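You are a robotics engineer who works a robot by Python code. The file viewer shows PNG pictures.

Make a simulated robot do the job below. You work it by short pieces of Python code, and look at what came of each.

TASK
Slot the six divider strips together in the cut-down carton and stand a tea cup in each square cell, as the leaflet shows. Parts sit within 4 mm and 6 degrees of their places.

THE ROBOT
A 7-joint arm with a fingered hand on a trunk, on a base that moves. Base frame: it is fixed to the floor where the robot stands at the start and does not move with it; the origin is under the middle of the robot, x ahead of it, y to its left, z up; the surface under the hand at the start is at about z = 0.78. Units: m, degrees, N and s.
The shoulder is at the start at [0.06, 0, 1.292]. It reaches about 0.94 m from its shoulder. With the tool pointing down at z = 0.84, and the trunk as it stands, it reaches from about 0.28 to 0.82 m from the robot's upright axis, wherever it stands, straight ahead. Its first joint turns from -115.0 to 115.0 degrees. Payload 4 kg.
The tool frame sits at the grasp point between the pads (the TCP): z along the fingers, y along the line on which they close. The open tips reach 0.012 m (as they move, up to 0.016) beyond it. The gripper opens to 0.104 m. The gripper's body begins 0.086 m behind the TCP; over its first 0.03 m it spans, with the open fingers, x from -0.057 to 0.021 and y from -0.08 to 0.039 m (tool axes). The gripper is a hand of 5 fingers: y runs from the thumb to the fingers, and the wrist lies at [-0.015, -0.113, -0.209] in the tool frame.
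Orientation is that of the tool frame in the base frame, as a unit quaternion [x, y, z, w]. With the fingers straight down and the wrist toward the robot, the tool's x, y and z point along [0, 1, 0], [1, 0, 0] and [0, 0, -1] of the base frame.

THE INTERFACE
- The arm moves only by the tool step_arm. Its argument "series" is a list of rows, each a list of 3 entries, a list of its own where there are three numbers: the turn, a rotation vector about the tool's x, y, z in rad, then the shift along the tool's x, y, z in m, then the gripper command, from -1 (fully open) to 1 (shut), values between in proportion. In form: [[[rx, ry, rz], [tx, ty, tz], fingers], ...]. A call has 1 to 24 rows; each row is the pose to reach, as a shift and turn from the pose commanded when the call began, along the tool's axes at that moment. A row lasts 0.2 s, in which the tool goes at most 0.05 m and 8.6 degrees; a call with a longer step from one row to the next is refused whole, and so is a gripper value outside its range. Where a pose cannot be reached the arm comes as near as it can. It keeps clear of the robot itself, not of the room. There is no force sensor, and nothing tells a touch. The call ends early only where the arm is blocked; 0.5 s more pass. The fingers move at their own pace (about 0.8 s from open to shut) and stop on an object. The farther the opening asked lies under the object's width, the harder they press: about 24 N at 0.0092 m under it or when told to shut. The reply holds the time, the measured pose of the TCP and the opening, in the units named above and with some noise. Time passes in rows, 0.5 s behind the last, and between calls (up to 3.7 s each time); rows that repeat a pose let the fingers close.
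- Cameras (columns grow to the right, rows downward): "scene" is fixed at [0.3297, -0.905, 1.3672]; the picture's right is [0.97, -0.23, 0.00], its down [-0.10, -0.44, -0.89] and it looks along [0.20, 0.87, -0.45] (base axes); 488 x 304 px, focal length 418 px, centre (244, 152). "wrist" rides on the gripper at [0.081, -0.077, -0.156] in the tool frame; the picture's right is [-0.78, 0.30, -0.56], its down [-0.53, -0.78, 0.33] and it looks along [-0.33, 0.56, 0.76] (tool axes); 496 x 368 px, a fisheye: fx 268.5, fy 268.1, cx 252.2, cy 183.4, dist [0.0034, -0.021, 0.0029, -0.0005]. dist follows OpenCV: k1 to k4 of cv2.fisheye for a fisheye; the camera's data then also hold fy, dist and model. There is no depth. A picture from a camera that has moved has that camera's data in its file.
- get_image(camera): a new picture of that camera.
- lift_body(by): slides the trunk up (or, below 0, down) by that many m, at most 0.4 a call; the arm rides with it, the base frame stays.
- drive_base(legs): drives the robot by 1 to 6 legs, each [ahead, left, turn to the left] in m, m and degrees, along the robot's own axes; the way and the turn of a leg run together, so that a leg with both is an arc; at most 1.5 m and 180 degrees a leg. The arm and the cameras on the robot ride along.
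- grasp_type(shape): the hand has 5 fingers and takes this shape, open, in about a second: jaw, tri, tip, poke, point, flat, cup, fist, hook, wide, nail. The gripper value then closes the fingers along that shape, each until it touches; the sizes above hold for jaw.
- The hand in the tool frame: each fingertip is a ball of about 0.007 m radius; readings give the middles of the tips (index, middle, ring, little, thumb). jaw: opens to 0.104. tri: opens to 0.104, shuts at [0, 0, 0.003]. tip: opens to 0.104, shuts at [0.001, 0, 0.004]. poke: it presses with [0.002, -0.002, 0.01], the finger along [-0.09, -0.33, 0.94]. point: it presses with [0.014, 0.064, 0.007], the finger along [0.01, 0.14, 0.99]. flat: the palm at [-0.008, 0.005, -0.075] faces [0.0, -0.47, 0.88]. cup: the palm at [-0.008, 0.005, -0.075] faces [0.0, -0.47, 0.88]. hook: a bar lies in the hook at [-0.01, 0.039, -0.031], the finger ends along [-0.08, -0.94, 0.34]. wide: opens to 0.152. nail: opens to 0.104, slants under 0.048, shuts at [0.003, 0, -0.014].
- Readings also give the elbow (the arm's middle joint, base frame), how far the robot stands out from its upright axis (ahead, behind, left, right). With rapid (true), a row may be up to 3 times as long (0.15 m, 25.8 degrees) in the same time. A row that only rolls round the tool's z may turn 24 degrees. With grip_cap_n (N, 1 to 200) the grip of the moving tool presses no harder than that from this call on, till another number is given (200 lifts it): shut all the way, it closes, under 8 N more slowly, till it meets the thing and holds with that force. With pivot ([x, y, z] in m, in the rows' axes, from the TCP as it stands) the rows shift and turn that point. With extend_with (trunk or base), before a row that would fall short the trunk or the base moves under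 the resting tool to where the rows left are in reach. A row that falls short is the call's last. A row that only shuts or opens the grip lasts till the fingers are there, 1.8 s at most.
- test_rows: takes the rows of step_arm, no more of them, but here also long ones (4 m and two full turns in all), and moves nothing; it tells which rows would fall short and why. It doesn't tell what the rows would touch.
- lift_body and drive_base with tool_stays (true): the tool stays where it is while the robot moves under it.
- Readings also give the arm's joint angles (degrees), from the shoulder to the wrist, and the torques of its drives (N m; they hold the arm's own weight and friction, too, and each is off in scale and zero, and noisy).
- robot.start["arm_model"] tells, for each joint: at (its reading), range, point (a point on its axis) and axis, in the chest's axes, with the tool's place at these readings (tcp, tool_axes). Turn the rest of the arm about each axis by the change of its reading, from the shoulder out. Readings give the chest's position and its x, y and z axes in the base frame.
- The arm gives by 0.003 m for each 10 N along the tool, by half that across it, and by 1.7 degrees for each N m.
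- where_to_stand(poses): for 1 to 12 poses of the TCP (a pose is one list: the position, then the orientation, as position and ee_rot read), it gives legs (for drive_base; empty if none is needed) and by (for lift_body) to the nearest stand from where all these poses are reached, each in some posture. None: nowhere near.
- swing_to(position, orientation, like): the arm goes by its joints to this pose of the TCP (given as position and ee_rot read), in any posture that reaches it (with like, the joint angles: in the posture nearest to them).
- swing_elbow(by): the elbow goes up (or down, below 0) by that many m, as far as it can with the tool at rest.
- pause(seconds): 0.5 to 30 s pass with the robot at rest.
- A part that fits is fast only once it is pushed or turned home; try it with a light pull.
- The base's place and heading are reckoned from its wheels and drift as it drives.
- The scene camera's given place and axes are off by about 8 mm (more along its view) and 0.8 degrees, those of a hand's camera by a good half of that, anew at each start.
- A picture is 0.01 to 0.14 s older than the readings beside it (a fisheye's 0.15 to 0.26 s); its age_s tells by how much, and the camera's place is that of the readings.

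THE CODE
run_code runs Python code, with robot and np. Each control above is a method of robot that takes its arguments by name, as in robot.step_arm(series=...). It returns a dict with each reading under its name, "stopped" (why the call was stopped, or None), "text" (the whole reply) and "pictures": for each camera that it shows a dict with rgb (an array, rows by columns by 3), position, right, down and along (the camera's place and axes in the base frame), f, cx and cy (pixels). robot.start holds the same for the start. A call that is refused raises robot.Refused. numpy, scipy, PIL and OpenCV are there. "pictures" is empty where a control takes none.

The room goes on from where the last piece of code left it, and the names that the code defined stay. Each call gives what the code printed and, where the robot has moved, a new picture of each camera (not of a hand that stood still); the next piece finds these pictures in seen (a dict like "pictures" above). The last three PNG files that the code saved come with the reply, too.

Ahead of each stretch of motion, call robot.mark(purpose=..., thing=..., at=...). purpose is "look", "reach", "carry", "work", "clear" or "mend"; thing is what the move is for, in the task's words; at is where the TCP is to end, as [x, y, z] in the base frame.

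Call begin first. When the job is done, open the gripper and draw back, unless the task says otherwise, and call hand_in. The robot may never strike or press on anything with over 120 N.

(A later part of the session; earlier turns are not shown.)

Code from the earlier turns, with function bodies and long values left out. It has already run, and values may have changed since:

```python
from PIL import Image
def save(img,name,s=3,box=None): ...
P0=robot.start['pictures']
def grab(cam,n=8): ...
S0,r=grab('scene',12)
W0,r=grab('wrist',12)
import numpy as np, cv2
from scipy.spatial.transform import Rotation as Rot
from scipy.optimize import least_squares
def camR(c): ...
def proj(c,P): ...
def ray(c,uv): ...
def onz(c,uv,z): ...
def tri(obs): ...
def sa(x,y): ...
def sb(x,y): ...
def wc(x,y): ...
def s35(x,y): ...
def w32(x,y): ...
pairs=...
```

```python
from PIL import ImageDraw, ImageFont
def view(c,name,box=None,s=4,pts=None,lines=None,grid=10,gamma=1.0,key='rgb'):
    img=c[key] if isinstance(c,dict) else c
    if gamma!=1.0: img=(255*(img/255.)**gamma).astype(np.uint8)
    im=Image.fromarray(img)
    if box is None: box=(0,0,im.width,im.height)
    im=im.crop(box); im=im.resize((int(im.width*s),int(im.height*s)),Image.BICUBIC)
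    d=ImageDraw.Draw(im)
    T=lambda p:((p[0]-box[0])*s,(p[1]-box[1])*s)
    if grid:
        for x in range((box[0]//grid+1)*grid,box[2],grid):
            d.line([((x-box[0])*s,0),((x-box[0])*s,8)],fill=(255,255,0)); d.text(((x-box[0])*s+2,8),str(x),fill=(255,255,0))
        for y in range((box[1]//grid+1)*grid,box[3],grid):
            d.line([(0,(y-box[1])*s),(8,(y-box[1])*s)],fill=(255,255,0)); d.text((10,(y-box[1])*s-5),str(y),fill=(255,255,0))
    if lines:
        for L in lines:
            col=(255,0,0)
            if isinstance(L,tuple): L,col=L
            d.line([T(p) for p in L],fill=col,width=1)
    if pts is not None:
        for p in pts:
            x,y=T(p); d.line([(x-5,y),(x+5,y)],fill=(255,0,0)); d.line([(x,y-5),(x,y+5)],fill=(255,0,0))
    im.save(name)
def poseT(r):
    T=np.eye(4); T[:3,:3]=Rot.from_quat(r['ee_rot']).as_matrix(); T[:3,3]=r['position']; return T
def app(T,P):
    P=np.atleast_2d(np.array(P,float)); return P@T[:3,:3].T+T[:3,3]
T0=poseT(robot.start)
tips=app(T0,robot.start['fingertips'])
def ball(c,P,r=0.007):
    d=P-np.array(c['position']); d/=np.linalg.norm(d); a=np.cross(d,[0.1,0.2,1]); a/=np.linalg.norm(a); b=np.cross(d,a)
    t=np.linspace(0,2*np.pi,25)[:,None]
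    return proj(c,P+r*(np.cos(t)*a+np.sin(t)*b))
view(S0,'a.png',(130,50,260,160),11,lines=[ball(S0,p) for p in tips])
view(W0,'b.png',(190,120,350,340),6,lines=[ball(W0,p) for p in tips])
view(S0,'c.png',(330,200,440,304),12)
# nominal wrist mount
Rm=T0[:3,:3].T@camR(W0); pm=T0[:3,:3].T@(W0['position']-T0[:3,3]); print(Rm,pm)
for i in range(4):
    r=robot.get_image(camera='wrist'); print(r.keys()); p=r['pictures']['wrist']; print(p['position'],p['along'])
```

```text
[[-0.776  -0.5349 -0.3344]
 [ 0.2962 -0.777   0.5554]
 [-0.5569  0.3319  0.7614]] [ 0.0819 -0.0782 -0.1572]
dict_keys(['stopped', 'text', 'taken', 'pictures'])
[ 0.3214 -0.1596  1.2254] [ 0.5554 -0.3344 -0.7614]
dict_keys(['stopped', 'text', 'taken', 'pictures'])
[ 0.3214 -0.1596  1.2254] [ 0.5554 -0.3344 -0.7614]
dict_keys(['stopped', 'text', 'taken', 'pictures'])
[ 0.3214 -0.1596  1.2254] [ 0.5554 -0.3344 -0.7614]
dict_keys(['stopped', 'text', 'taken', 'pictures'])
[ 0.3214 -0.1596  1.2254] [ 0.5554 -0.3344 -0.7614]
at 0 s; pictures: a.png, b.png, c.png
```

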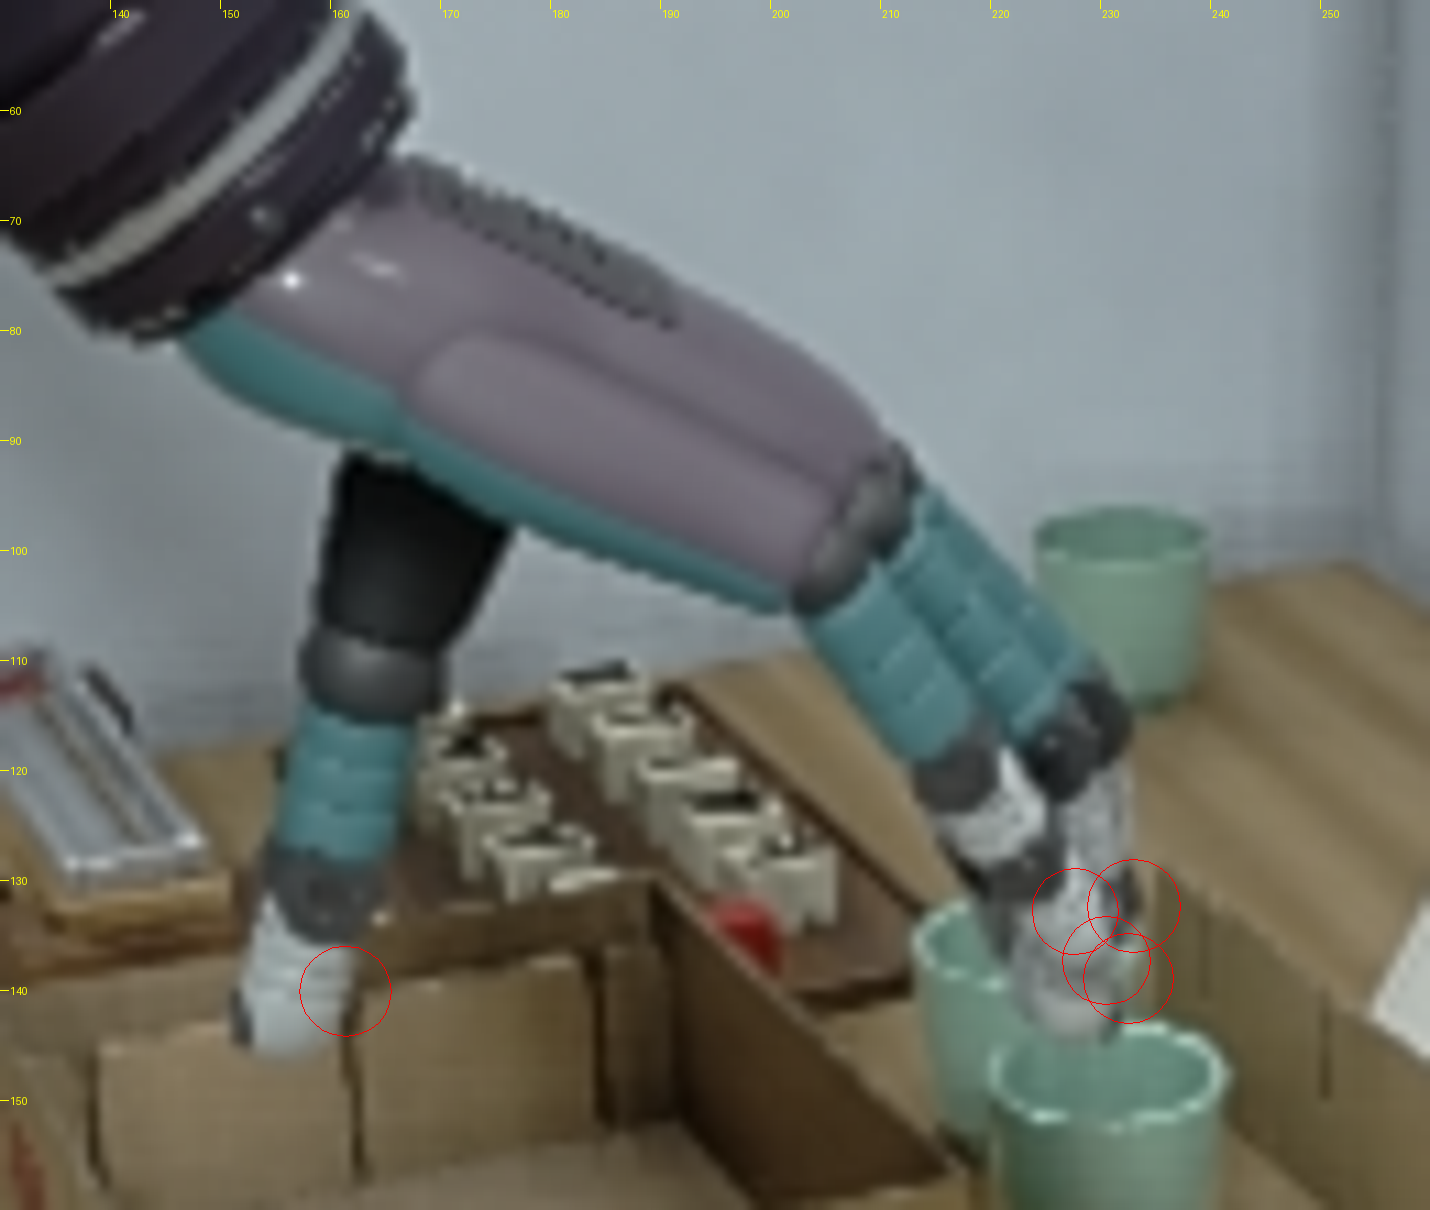

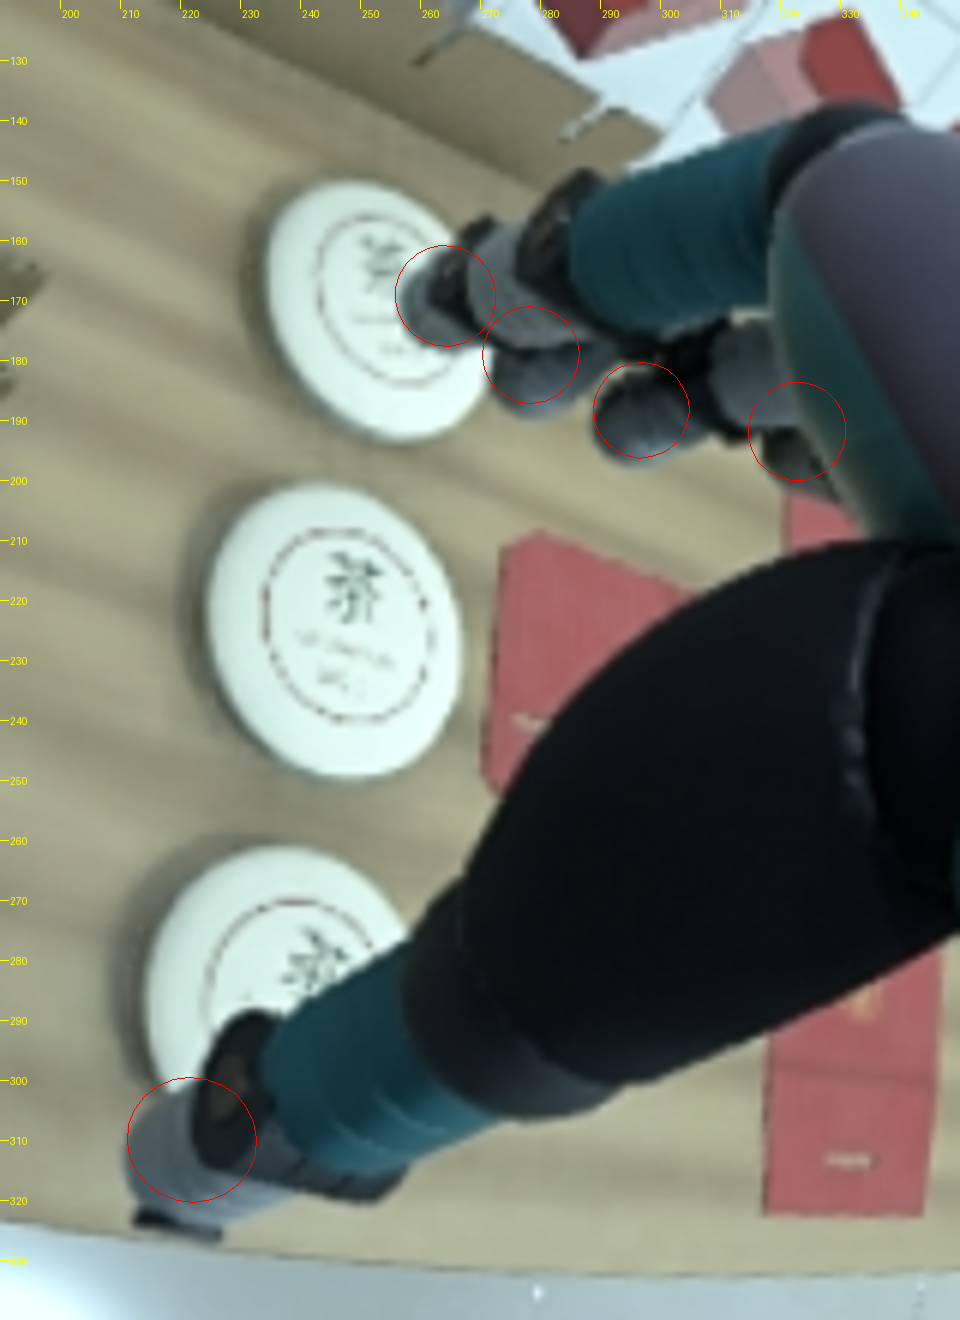

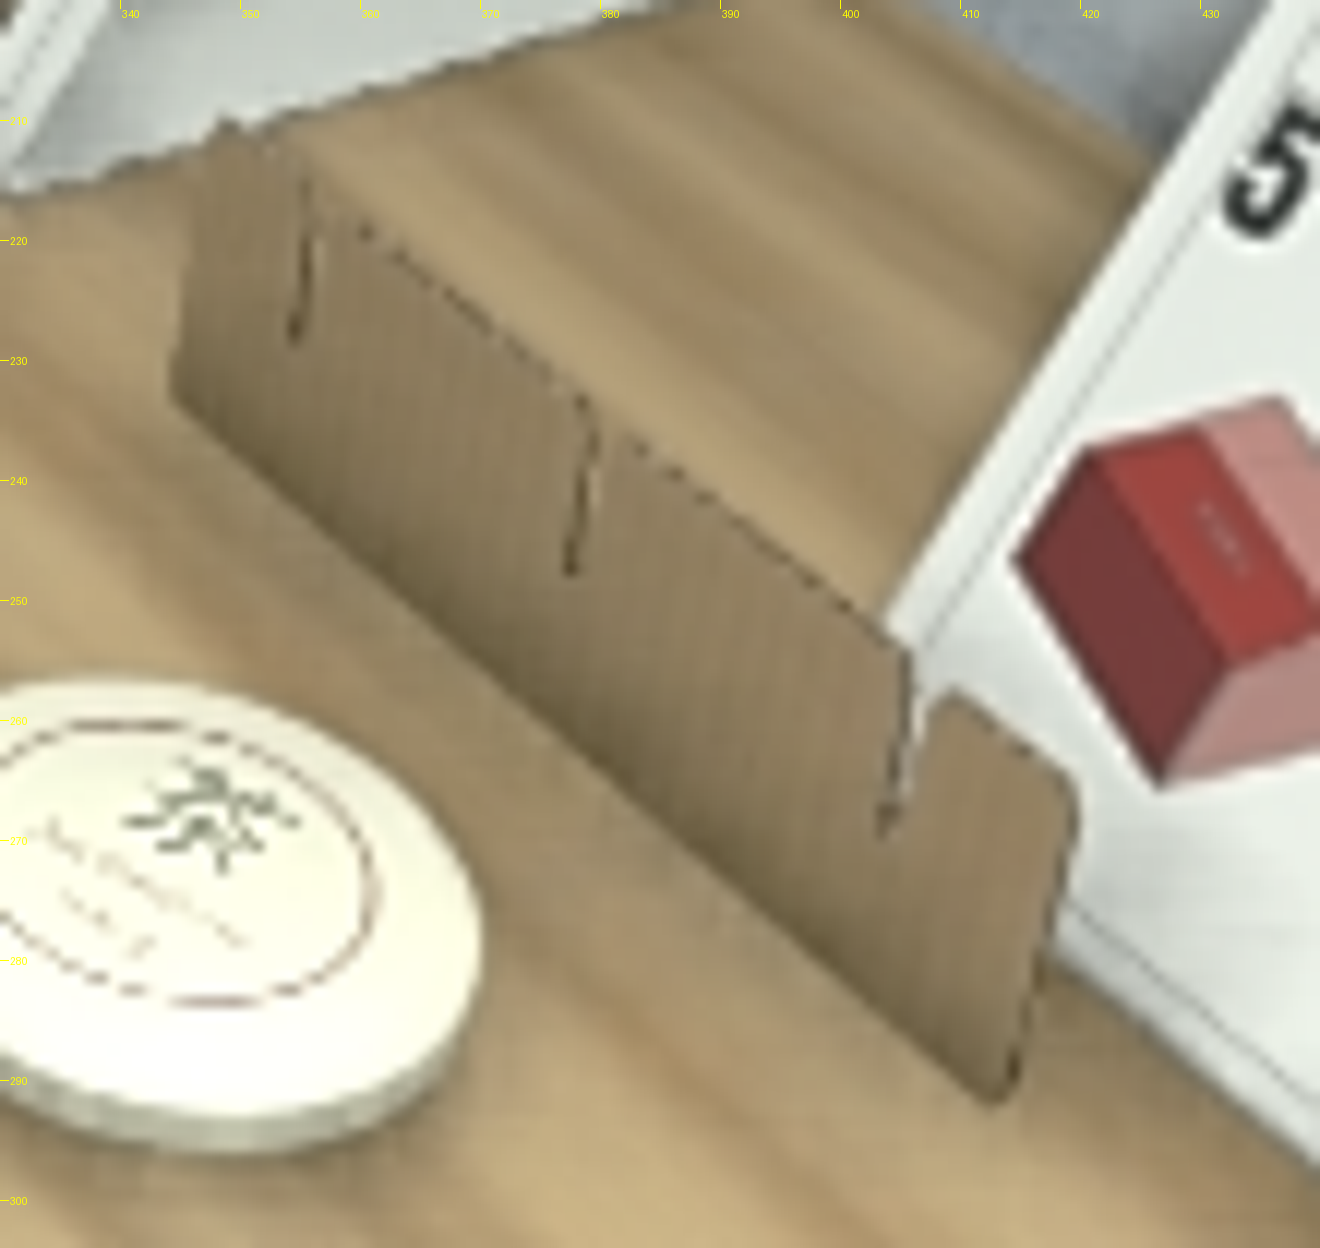

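```python
def corr(c,x):
    # x: rotvec (cam axes), shift (cam axes)
    R=camR(c); R2=R@Rot.from_rotvec(x[:3]).as_matrix(); d=dict(c)
    d['position']=np.array(c['position'])+R@x[3:6]; d['right'],d['down'],d['along']=R2.T; return d
names=[k for k in pairs if k!='cake']
tipW={0:(190+445/6,120+300/6),1:(190+535/6,120+368/6),2:(190+641/6,120+415/6),4:(190+190/6,120+1152/6)}
tipS={4:(130+292/11,50+1008/11),1:(130+1062/11,50+975/11)}
X0=np.array([tri([(S0,np.array(pairs[k][0])),(W0,np.array(pairs[k][1]))])[0] for k in names])
ontable=['carton bottom corner','leaflet corner','Lr bot left','Ll bot right','rack corner nr','rack corner nl']
def res(x):
    s=corr(S0,x[:6]); w=corr(W0,x[6:12]); zt=x[12]; X=x[13:].reshape(-1,3); r=[]
    for k,P in zip(names,X):
        r+=list((proj(s,P)[0]-pairs[k][0])/0.5); r+=list((proj(w,P)[0]-pairs[k][1])/0.5)
        if k in ontable: r.append((P[2]-zt)/0.001)
    for i,uv in tipW.items(): r+=list((proj(w,tips[i])[0]-uv)/1.0)
    for i,uv in tipS.items(): r+=list((proj(s,tips[i])[0]-uv)/1.0)
    r+=list(x[:3]/0.008)+list(x[3:6]/0.006)+list(x[6:9]/0.005)+list(x[9:12]/0.003)+[(zt-0.78)/0.005]
    return np.array(r)
sol=least_squares(res,np.r_[np.zeros(12),0.78,X0.ravel()],loss='soft_l1')
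xs,xw,zt=sol.x[:6],sol.x[6:12],sol.x[12]
print(np.degrees(xs[:3]),xs[3:],np.degrees(xw[:3]),xw[3:],zt,np.sqrt(np.mean(sol.fun**2)))
for k,P in zip(names,sol.x[13:].reshape(-1,3)): print(k,P)
S=corr(S0,xs); W=corr(W0,xw)
print('carton')
for n,uv,z in [('nr bot',sa(410,1032),zt),('fr bot',sa(1088,860),zt),('nr top',sa(382,780),zt+.078),('fr top',sa(1078,608),zt+.078),('nl top',sa(182,457),zt+.078),('fl top',sa(797,345),zt+.078)]:
    print(n,onz(S,uv,z))
print('Lr', onz(S,(344.2,233.3),zt), onz(S,(413.3,292.3),zt))
print('far cup', onz(S,sa(1220,38),zt+0.06), 'cup3', onz(W,wc(40,280),zt+0.06))
```

```text
[0.3095 0.5294 0.0018] [0.0008 0.0017 0.0019] [ 0.1121  0.0476 -0.0874] [-0.0002 -0.0006  0.0006] 0.7826542094477652 0.3558090921831179
carton top far-right corner [0.499  0.0778 0.8635]
carton bottom corner [0.5025 0.081  0.7828]
cup1 rim c [ 0.6122 -0.0496  0.8417]
cup2 rim c [0.5529 0.1584 0.8436]
U3 top left [ 0.5204 -0.0431  0.8544]
U3 top right [ 0.5616 -0.2199  0.8529]
U2 top left [ 0.4889 -0.0489  0.8538]
U2 top right [ 0.5289 -0.2259  0.854 ]
U1 top left [ 0.4575 -0.0573  0.856 ]
U1 top right [ 0.4996 -0.2347  0.853 ]
L1 top left [ 0.393  -0.0618  0.8526]
L1 top right [ 0.4397 -0.2561  0.8535]
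rack corner nr [ 0.3795 -0.2295  0.7828]
rack corner nl [ 0.353  -0.1136  0.783 ]
leaflet corner [ 0.7347 -0.1452  0.7829]
Lr top left [ 0.7411 -0.2092  0.8402]
Lr bot left [ 0.7373 -0.2116  0.7824]
Ll top left [0.5952 0.2822 0.8469]
Ll bot right [0.647  0.0912 0.7821]
carton
nr bot [0.3166 0.036  0.7827]
fr bot [0.5022 0.0821 0.7827]
nr top [0.3167 0.0287 0.8607]
fr top [0.5013 0.0822 0.8607]
nl top [0.2678 0.2364 0.8607]
fl top [0.4502 0.2779 0.8607]
Lr [ 0.7351 -0.2141  0.7827] [ 0.7813 -0.4098  0.7827]
far cup [0.648  0.5798 0.8427] cup3 [0.5506 0.2489 0.8427]
at 0 s; pictures: none, as the robot has not moved
```

```python
from scipy.spatial.transform import Slerp
from scipy.interpolate import PchipInterpolator
RD=np.array([[0,1,0],[1,0,0],[0,0,-1.]])
def Rz(d): return Rot.from_euler('z',d,degrees=True).as_matrix()
def mk(p,yaw=0,tx=0,ty=0):
    T=np.eye(4); T[:3,:3]=Rz(yaw)@RD@Rot.from_rotvec(np.radians([tx,ty,0])).as_matrix(); T[:3,3]=p; return T
def G(w): return float(np.clip(1-2*w/0.104,-1,1))
ST={'T':mk([0.3996,-0.2415,1.0682]),'g':-1.0,'r':robot.start}
def rows_for(Ts,gs,T0=None):
    T0=ST['T'] if T0 is None else T0; out=[]
    for T,g in zip(Ts,gs):
        D=np.linalg.inv(T0)@T
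        out.append([[float(a) for a in Rot.from_matrix(D[:3,:3]).as_rotvec()],[float(a) for a in D[:3,3]],float(g)])
    return out
def plan(ways,g=None,v=0.035,w=6.5,nmin=2,T0=None,gwin=(0,1),ease=True):
    T0=ST['T'] if T0 is None else T0
    K=[T0]+list(ways); g0=ST['g']; g=g0 if g is None else g
    rv=[Rot.from_matrix(T0[:3,:3].T@T[:3,:3]).as_rotvec() for T in K]
    Y=np.array([np.r_[T[:3,3],r] for T,r in zip(K,rv)])
    cost=lambda A:np.maximum(np.linalg.norm(np.diff(A[:,:3],axis=0),axis=1)/v,np.degrees(np.linalg.norm(np.diff(A[:,3:],axis=0),axis=1))/w)
    s=np.r_[0,np.cumsum(np.maximum(cost(Y),1e-4))]
    f=PchipInterpolator(s,Y); ss=np.linspace(0,s[-1],400); L=np.r_[0,np.cumsum(cost(f(ss))+1e-9)]
    a=0.25 if ease else 1e-6
    n=max(nmin,int(np.ceil(L[-1]/(1-a))))
    t=np.arange(1,n+1)/n
    e=np.where(t<a,t**2/(2*a),np.where(t>1-a,(1-a)-(1-t)**2/(2*a),t-a/2))/(1-a)
    Z=f(np.interp(e*L[-1],L,ss)); Ts=[]
    for z in Z:
        T=np.eye(4); T[:3,3]=z[:3]; T[:3,:3]=T0[:3,:3]@Rot.from_rotvec(z[3:]).as_matrix(); Ts.append(T)
    Ts[-1]=K[-1].copy()
    gs=g0+(g-g0)*np.clip((t-gwin[0])/(gwin[1]-gwin[0]),0,1)
    return Ts,list(gs)
LOG=[]
def report(r):
    Tm=poseT(r); D=np.linalg.inv(ST['T'])@Tm
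    print('t',r['clock'],'pos',r['position'],'err(base mm)',np.round((Tm[:3,3]-ST['T'][:3,3])*1000,1),'rot err(tool deg)',np.round(np.degrees(Rot.from_matrix(D[:3,:3]).as_rotvec()),2),'gap',r['finger_gap'],'stopped',r['stopped'])
    print('   q',r['joint angles'],'tau',r['joint torques'],'elbow',r['elbow'],'chest z',r['chest position'][2])
def run(Ts,gs,**kw):
    for i in range(0,len(Ts),24):
        r=robot.step_arm(series=rows_for(Ts[i:i+24],gs[i:i+24]),**kw)
        ST['T']=Ts[i:i+24][-1].copy(); ST['g']=gs[i:i+24][-1]; ST['r']=r; LOG.append((ST['T'].copy(),{k:v for k,v in r.items() if k!='pictures'}))
        report(r)
        if r['stopped']: print(r['text']); break
    return r
def go(ways,g=None,v=0.035,w=6.5,nmin=2,gwin=(0,1),ease=True,**kw):
    Ts,gs=plan(ways,g,v,w,nmin,gwin=gwin,ease=ease); return run(Ts,gs,**kw)
def test(ways,T0=None):
    r=robot.test_rows(series=rows_for(ways,[ST['g']]*len(ways))); print(r['text']); return r
V={}
def snap(name,n=6):
    w,_=grab('wrist',n); s,_=grab('scene',n)
    V[name]={'w':w,'s':s,'T':ST['T'].copy(),'r':{k:v for k,v in ST['r'].items() if k!='pictures'}}
    return w,s
V['0']={'w':W0,'s':S0,'T':ST['T'].copy(),'r':{k:v for k,v in robot.start.items() if k!='pictures'}}
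YAW=13.6; U=Rz(YAW)@[1,0,0]; Vv=Rz(YAW)@[0,1,0]
pg=np.array([0.4164,-0.159,0.847])-0.018*Vv
test([mk(pg+[0,0,0.08],YAW),mk(pg,YAW),mk(pg+[0,0,0.12],YAW),mk([0.385,0.14,0.96],YAW),mk([0.385,0.14,0.85],YAW),mk([0.32,0.125,0.85],YAW)])
robot.mark(purpose='reach',thing='slots-up divider strip in the rack',at=[float(a) for a in pg])
r=go([mk(pg+[0,0,0.075],YAW)],g=G(0.024))
print(r['text'])
w,s=snap('1')
view(w,'a.png',None,3.2,grid=20); view(s,'b.png',(130,100,330,290),7)
```

```text
every row is in reach
fingertips at the last pose, as now bent (base frame): [[0.373, 0.146, 0.848], [0.378, 0.129, 0.847], [0.382, 0.113, 0.851], [0.384, 0.098, 0.87], [0.261, 0.112, 0.849]]
t 2.6 pos [0.4179, -0.173, 0.9221] err(base mm) [-2.7  3.5  0.1] rot err(tool deg) [-0.18  0.14  0.11] gap 0.0246 stopped None
   q [87.6, 79.8, 50.6, 116.8, 47.2, -16.9, -135.2] tau [-0.71, -14.13, 7.14, 1.73, 0.08, 0.48, 0.08] elbow [0.074, -0.3438, 1.3565] chest z 1.2931
clock: 2.6
position: [0.4179, -0.173, 0.9221]
ee_rot: [0.619, 0.785, 0.002, 0.0]
finger_gap: 0.0246
shape: jaw
fingertips: [[0.0062, 0.0192, 0.0044], [-0.0112, 0.0193, 0.0046], [-0.0271, 0.0197, 0.0007], [-0.043, 0.0223, -0.0121], [-0.0002, -0.0202, 0.003]]
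joint angles: [87.6, 79.8, 50.6, 116.8, 47.2, -16.9, -135.2]
joint torques: [-0.71, -14.13, 7.14, 1.73, 0.08, 0.48, 0.08]
elbow: [0.074, -0.3438, 1.3565]
joints allow a turn about the tool's z of: [60.0, -190.0]
trunk travel left (down, up): [-0.872, 0.118]
robot x, y, heading: [0.001, -0.0004, -0.1]
stands out: [0.478, 0.276, 0.276, 0.417]
chest position: [-0.0001, -0.0004, 1.2931]
chest axes: [[1.0, 0.0, -0.0006], [0.0, 1.0, 0.0008], [0.0006, -0.0008, 1.0]]
at 3 s; pictures: scene, wrist, a.png, b.png
```

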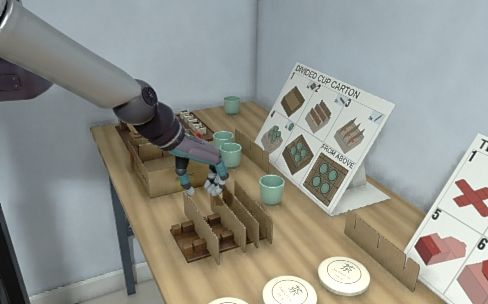

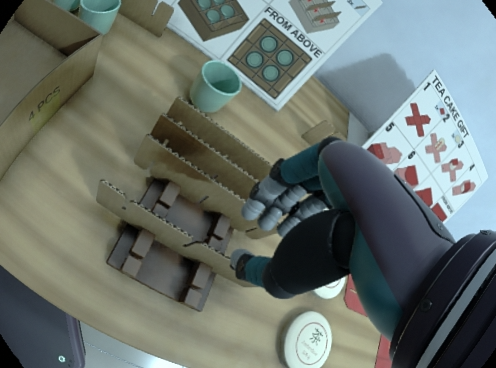

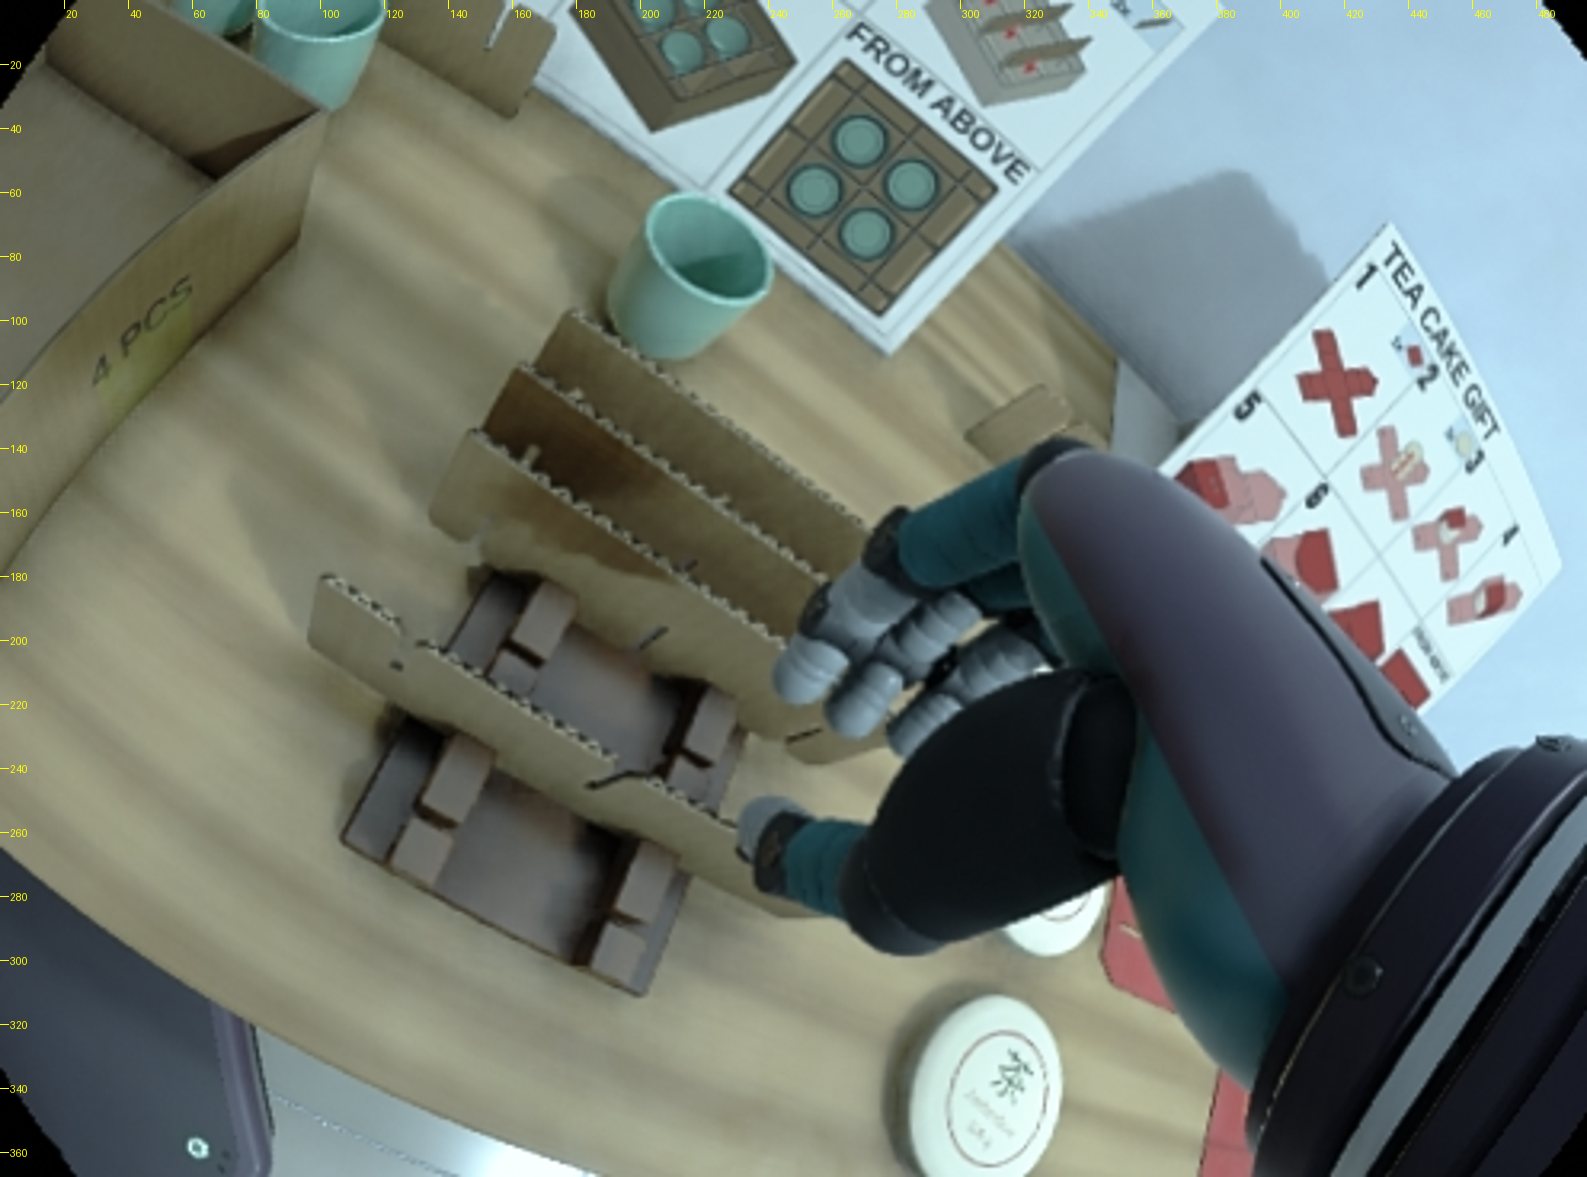

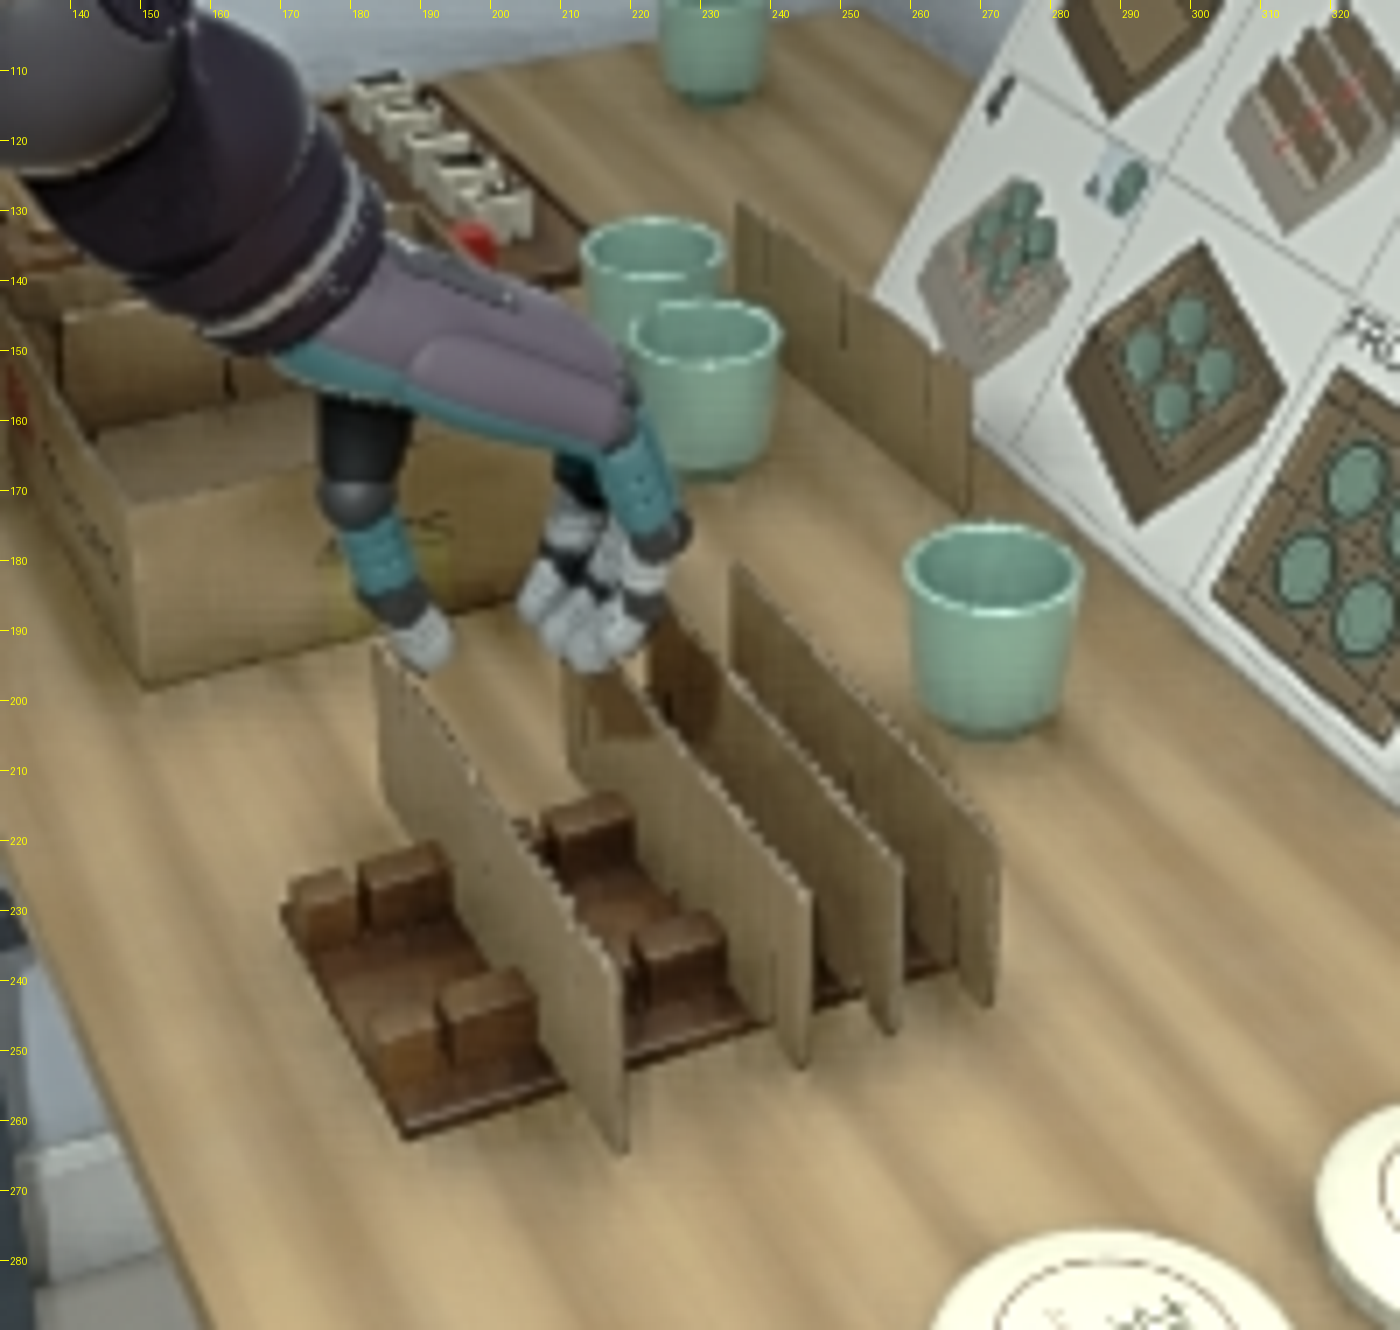

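```python
def camT(c):
    T=np.eye(4); T[:3,:3]=camR(c); T[:3,3]=c['position']; return T
AM=robot.start['arm_model']
def fk(q,chest=None,axes=None):
    T=np.eye(4)
    for i in range(7):
        a=np.array(AM['axis'][i]); a/=np.linalg.norm(a); p=np.array(AM['point'][i]); R=Rot.from_rotvec(a*np.radians(q[i]-AM['at'][i])).as_matrix()
        M=np.eye(4); M[:3,:3]=R; M[:3,3]=p-R@p; T=T@M
    E=np.eye(4); E[:3,:3]=np.array(AM['tool_axes']).T; E[:3,3]=AM['tcp']; T=T@E
    if chest is not None:
        C=np.eye(4); C[:3,3]=chest
        if axes is not None: C[:3,:3]=np.array(axes).T
        T=C@T
    return T
for rr,c in [(robot.start,P0['wrist']),(r,r['pictures']['wrist']),(r,V['1']['w']),(r,seen['wrist'])]:
    M=np.linalg.inv(poseT(rr))@camT(c); print(c['position'],M[:3,3],np.degrees(Rot.from_matrix(Rm.T@M[:3,:3]).as_rotvec()),c['age_s'])
    print('  fk',fk(rr['joint angles'],rr['chest position'],rr['chest axes'])[:3,3],rr['position'])
for i in range(3):
    p=robot.get_image(camera='wrist')['pictures']['wrist']; print(p['position'],p['along'],p['right'])
```

```text
Traceback (most recent call last):
  File "code7", line 16, in <module>
    for rr,c in [(robot.start,P0['wrist']),(r,r['pictures']['wrist']),(r,V['1']['w']),(r,seen['wrist'])]:
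                                              ~~~~~~~~~~~~~^^^^^^^^^
KeyError: 'wrist'
at 3 s; pictures: none, as the robot has not moved
```

```python
print(r['pictures'].keys())
for rr,c in [(robot.start,P0['wrist']),(r,V['1']['w']),(r,seen['wrist'])]:
    M=np.linalg.inv(poseT(rr))@camT(c); print(c['position'],M[:3,3],np.degrees(Rot.from_matrix(Rm.T@M[:3,:3]).as_rotvec()),c['age_s'])
    print('  fk',fk(rr['joint angles'],rr['chest position'],rr['chest axes'])[:3,3],rr['position'])
for i in range(3):
    p=robot.get_image(camera='wrist')['pictures']['wrist']; print(p['position'],p['along'],p['right'])
print(ST['T'])
for k in '01':
    M=np.linalg.inv(V[k]['T'])@camT(V[k]['w']); print(M[:3,3],np.degrees(Rot.from_matrix(Rm.T@M[:3,:3]).as_rotvec()))
```

```text
dict_keys([])
[ 0.3214 -0.1596  1.2254] [ 0.0819 -0.0782 -0.1572] [ 0.  0. -0.] 0.226
  fk [ 0.3984 -0.2407  1.0692] [0.3996, -0.2415, 1.0682]
[ 0.3249 -0.1143  1.079 ] [ 0.0792 -0.0763 -0.1569] [-0.04    0.0832  0.0038] 0.199
  fk [ 0.4172 -0.1724  0.9233] [0.4179, -0.173, 0.9221]
[ 0.3249 -0.1143  1.079 ] [ 0.0792 -0.0763 -0.1569] [-0.04    0.0832  0.0038] 0.199
  fk [ 0.4172 -0.1724  0.9233] [0.4179, -0.173, 0.9221]
[ 0.3249 -0.1143  1.079 ] [ 0.6202 -0.1947 -0.7598] [ 0.4667 -0.687   0.557 ]
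[ 0.3249 -0.1143  1.079 ] [ 0.6202 -0.1947 -0.7598] [ 0.4667 -0.687   0.557 ]
[ 0.3249 -0.1143  1.079 ] [ 0.6202 -0.1947 -0.7598] [ 0.4667 -0.687   0.557 ]
[[-0.2351  0.972   0.      0.4206]
 [ 0.972   0.2351  0.     -0.1765]
 [ 0.      0.     -1.      0.922 ]
 [ 0.      0.      0.      1.    ]]
[ 0.0819 -0.0782 -0.1572] [ 0.  0. -0.]
[ 0.083  -0.0784 -0.157 ] [0.0781 0.1071 0.2297]
at 3 s; pictures: none, as the robot has not moved
```

```python
Tf0=fk(robot.start['joint angles'],robot.start['chest position'],robot.start['chest axes'])
MNT=np.linalg.inv(Tf0)@camT(P0['wrist']); print(MNT)
def tcp_of(c): return camT(c)@np.linalg.inv(MNT)
def show(T):
    e=Rot.from_matrix(T[:3,:3]@RD.T).as_euler('ZYX',degrees=True); return str(np.round(T[:3,3],4))+' yaw,pitch,roll '+str(np.round(e,2))
for k in '01': print(show(tcp_of(V[k]['w'])),'|',show(V[k]['T']))
d0=Tf0[:3,3]-V['0']['T'][:3,3]; ST['T'][:3,3]+=d0
for k in '01': V[k]['T'][:3,3]+=d0
def WC(k): return corr(V[k]['w'],xw)
def SC(k): return corr(V[k]['s'],xs)
def frame(p,yaw):
    T=np.eye(4); T[:3,:3]=Rz(yaw); T[:3,3]=p; return T
# strip frame: x normal, y along, z up, origin at the middle of the top edge
DIM=dict(LL=0.200,LU=0.180,H=0.064,t=0.003,p=0.068,sw=0.004,sd=0.032,cw=0.003,ch=0.006)
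def outline(kind,D=None):
    D=D or DIM; L=D['LL'] if kind=='L' else D['LU']; H=D['H']; pts=[(-L/2,0)]
    for c in (-D['p'],0,D['p']):
        a=D['sw']/2; b=a+D['cw']
        pts+=[(c-b,0),(c-a,-D['ch']),(c-a,-D['sd']),(c+a,-D['sd']),(c+a,-D['ch']),(c+b,0)]
    pts+=[(L/2,0),(L/2,-H),(-L/2,-H),(-L/2,0)]
    pts=np.array(pts)
    if kind=='U': pts[:,1]=-H-pts[:,1]
    return pts
def dens(P,step=0.004):
    out=[]
    for a,b in zip(P[:-1],P[1:]):
        n=max(1,int(np.linalg.norm(b-a)/step)); out+=[a+(b-a)*i/n for i in range(n)]
    return np.array(out+[P[-1]])
def strip_lines(c,T,kind,both=True,D=None):
    D=D or DIM; o=outline(kind,D); side=np.sign((np.linalg.inv(T)@np.r_[c['position'],1])[0]); out=[]
    for sg,col in ([(-side,(0,120,255))] if both else [])+[(side,(255,0,0))]:
        P=np.c_[np.full(len(o),sg*D['t']/2),o]; out.append((proj(c,app(T,dens(P))),col))
    return out
TL1=frame([0.4164,-0.159,0.853],13.5)
view(WC('1'),'a.png',(85,165,270,295),9,lines=strip_lines(WC('1'),TL1,'L'))
view(WC('1'),'b.png',(85,165,270,295),9)
view(WC('0'),'c.png',(45,180,195,260),11,lines=strip_lines(WC('0'),TL1,'L'))
```

```text
[[-0.7762 -0.5344 -0.3345  0.0811]
 [ 0.2962 -0.7775  0.5548 -0.0768]
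 [-0.5565  0.3316  0.7618 -0.1563]
 [ 0.      0.      0.      1.    ]]
[ 0.3984 -0.2407  1.0692] yaw,pitch,roll [ 0.03 -0.04 -0.02] | [ 0.3996 -0.2415  1.0682] yaw,pitch,roll [0. 0. 0.]
[ 0.4191 -0.175   0.9229] yaw,pitch,roll [13.46 -0.23  0.05] | [ 0.4206 -0.1765  0.922 ] yaw,pitch,roll [13.6  0.   0. ]
at 3 s; pictures: a.png, b.png, c.png
```

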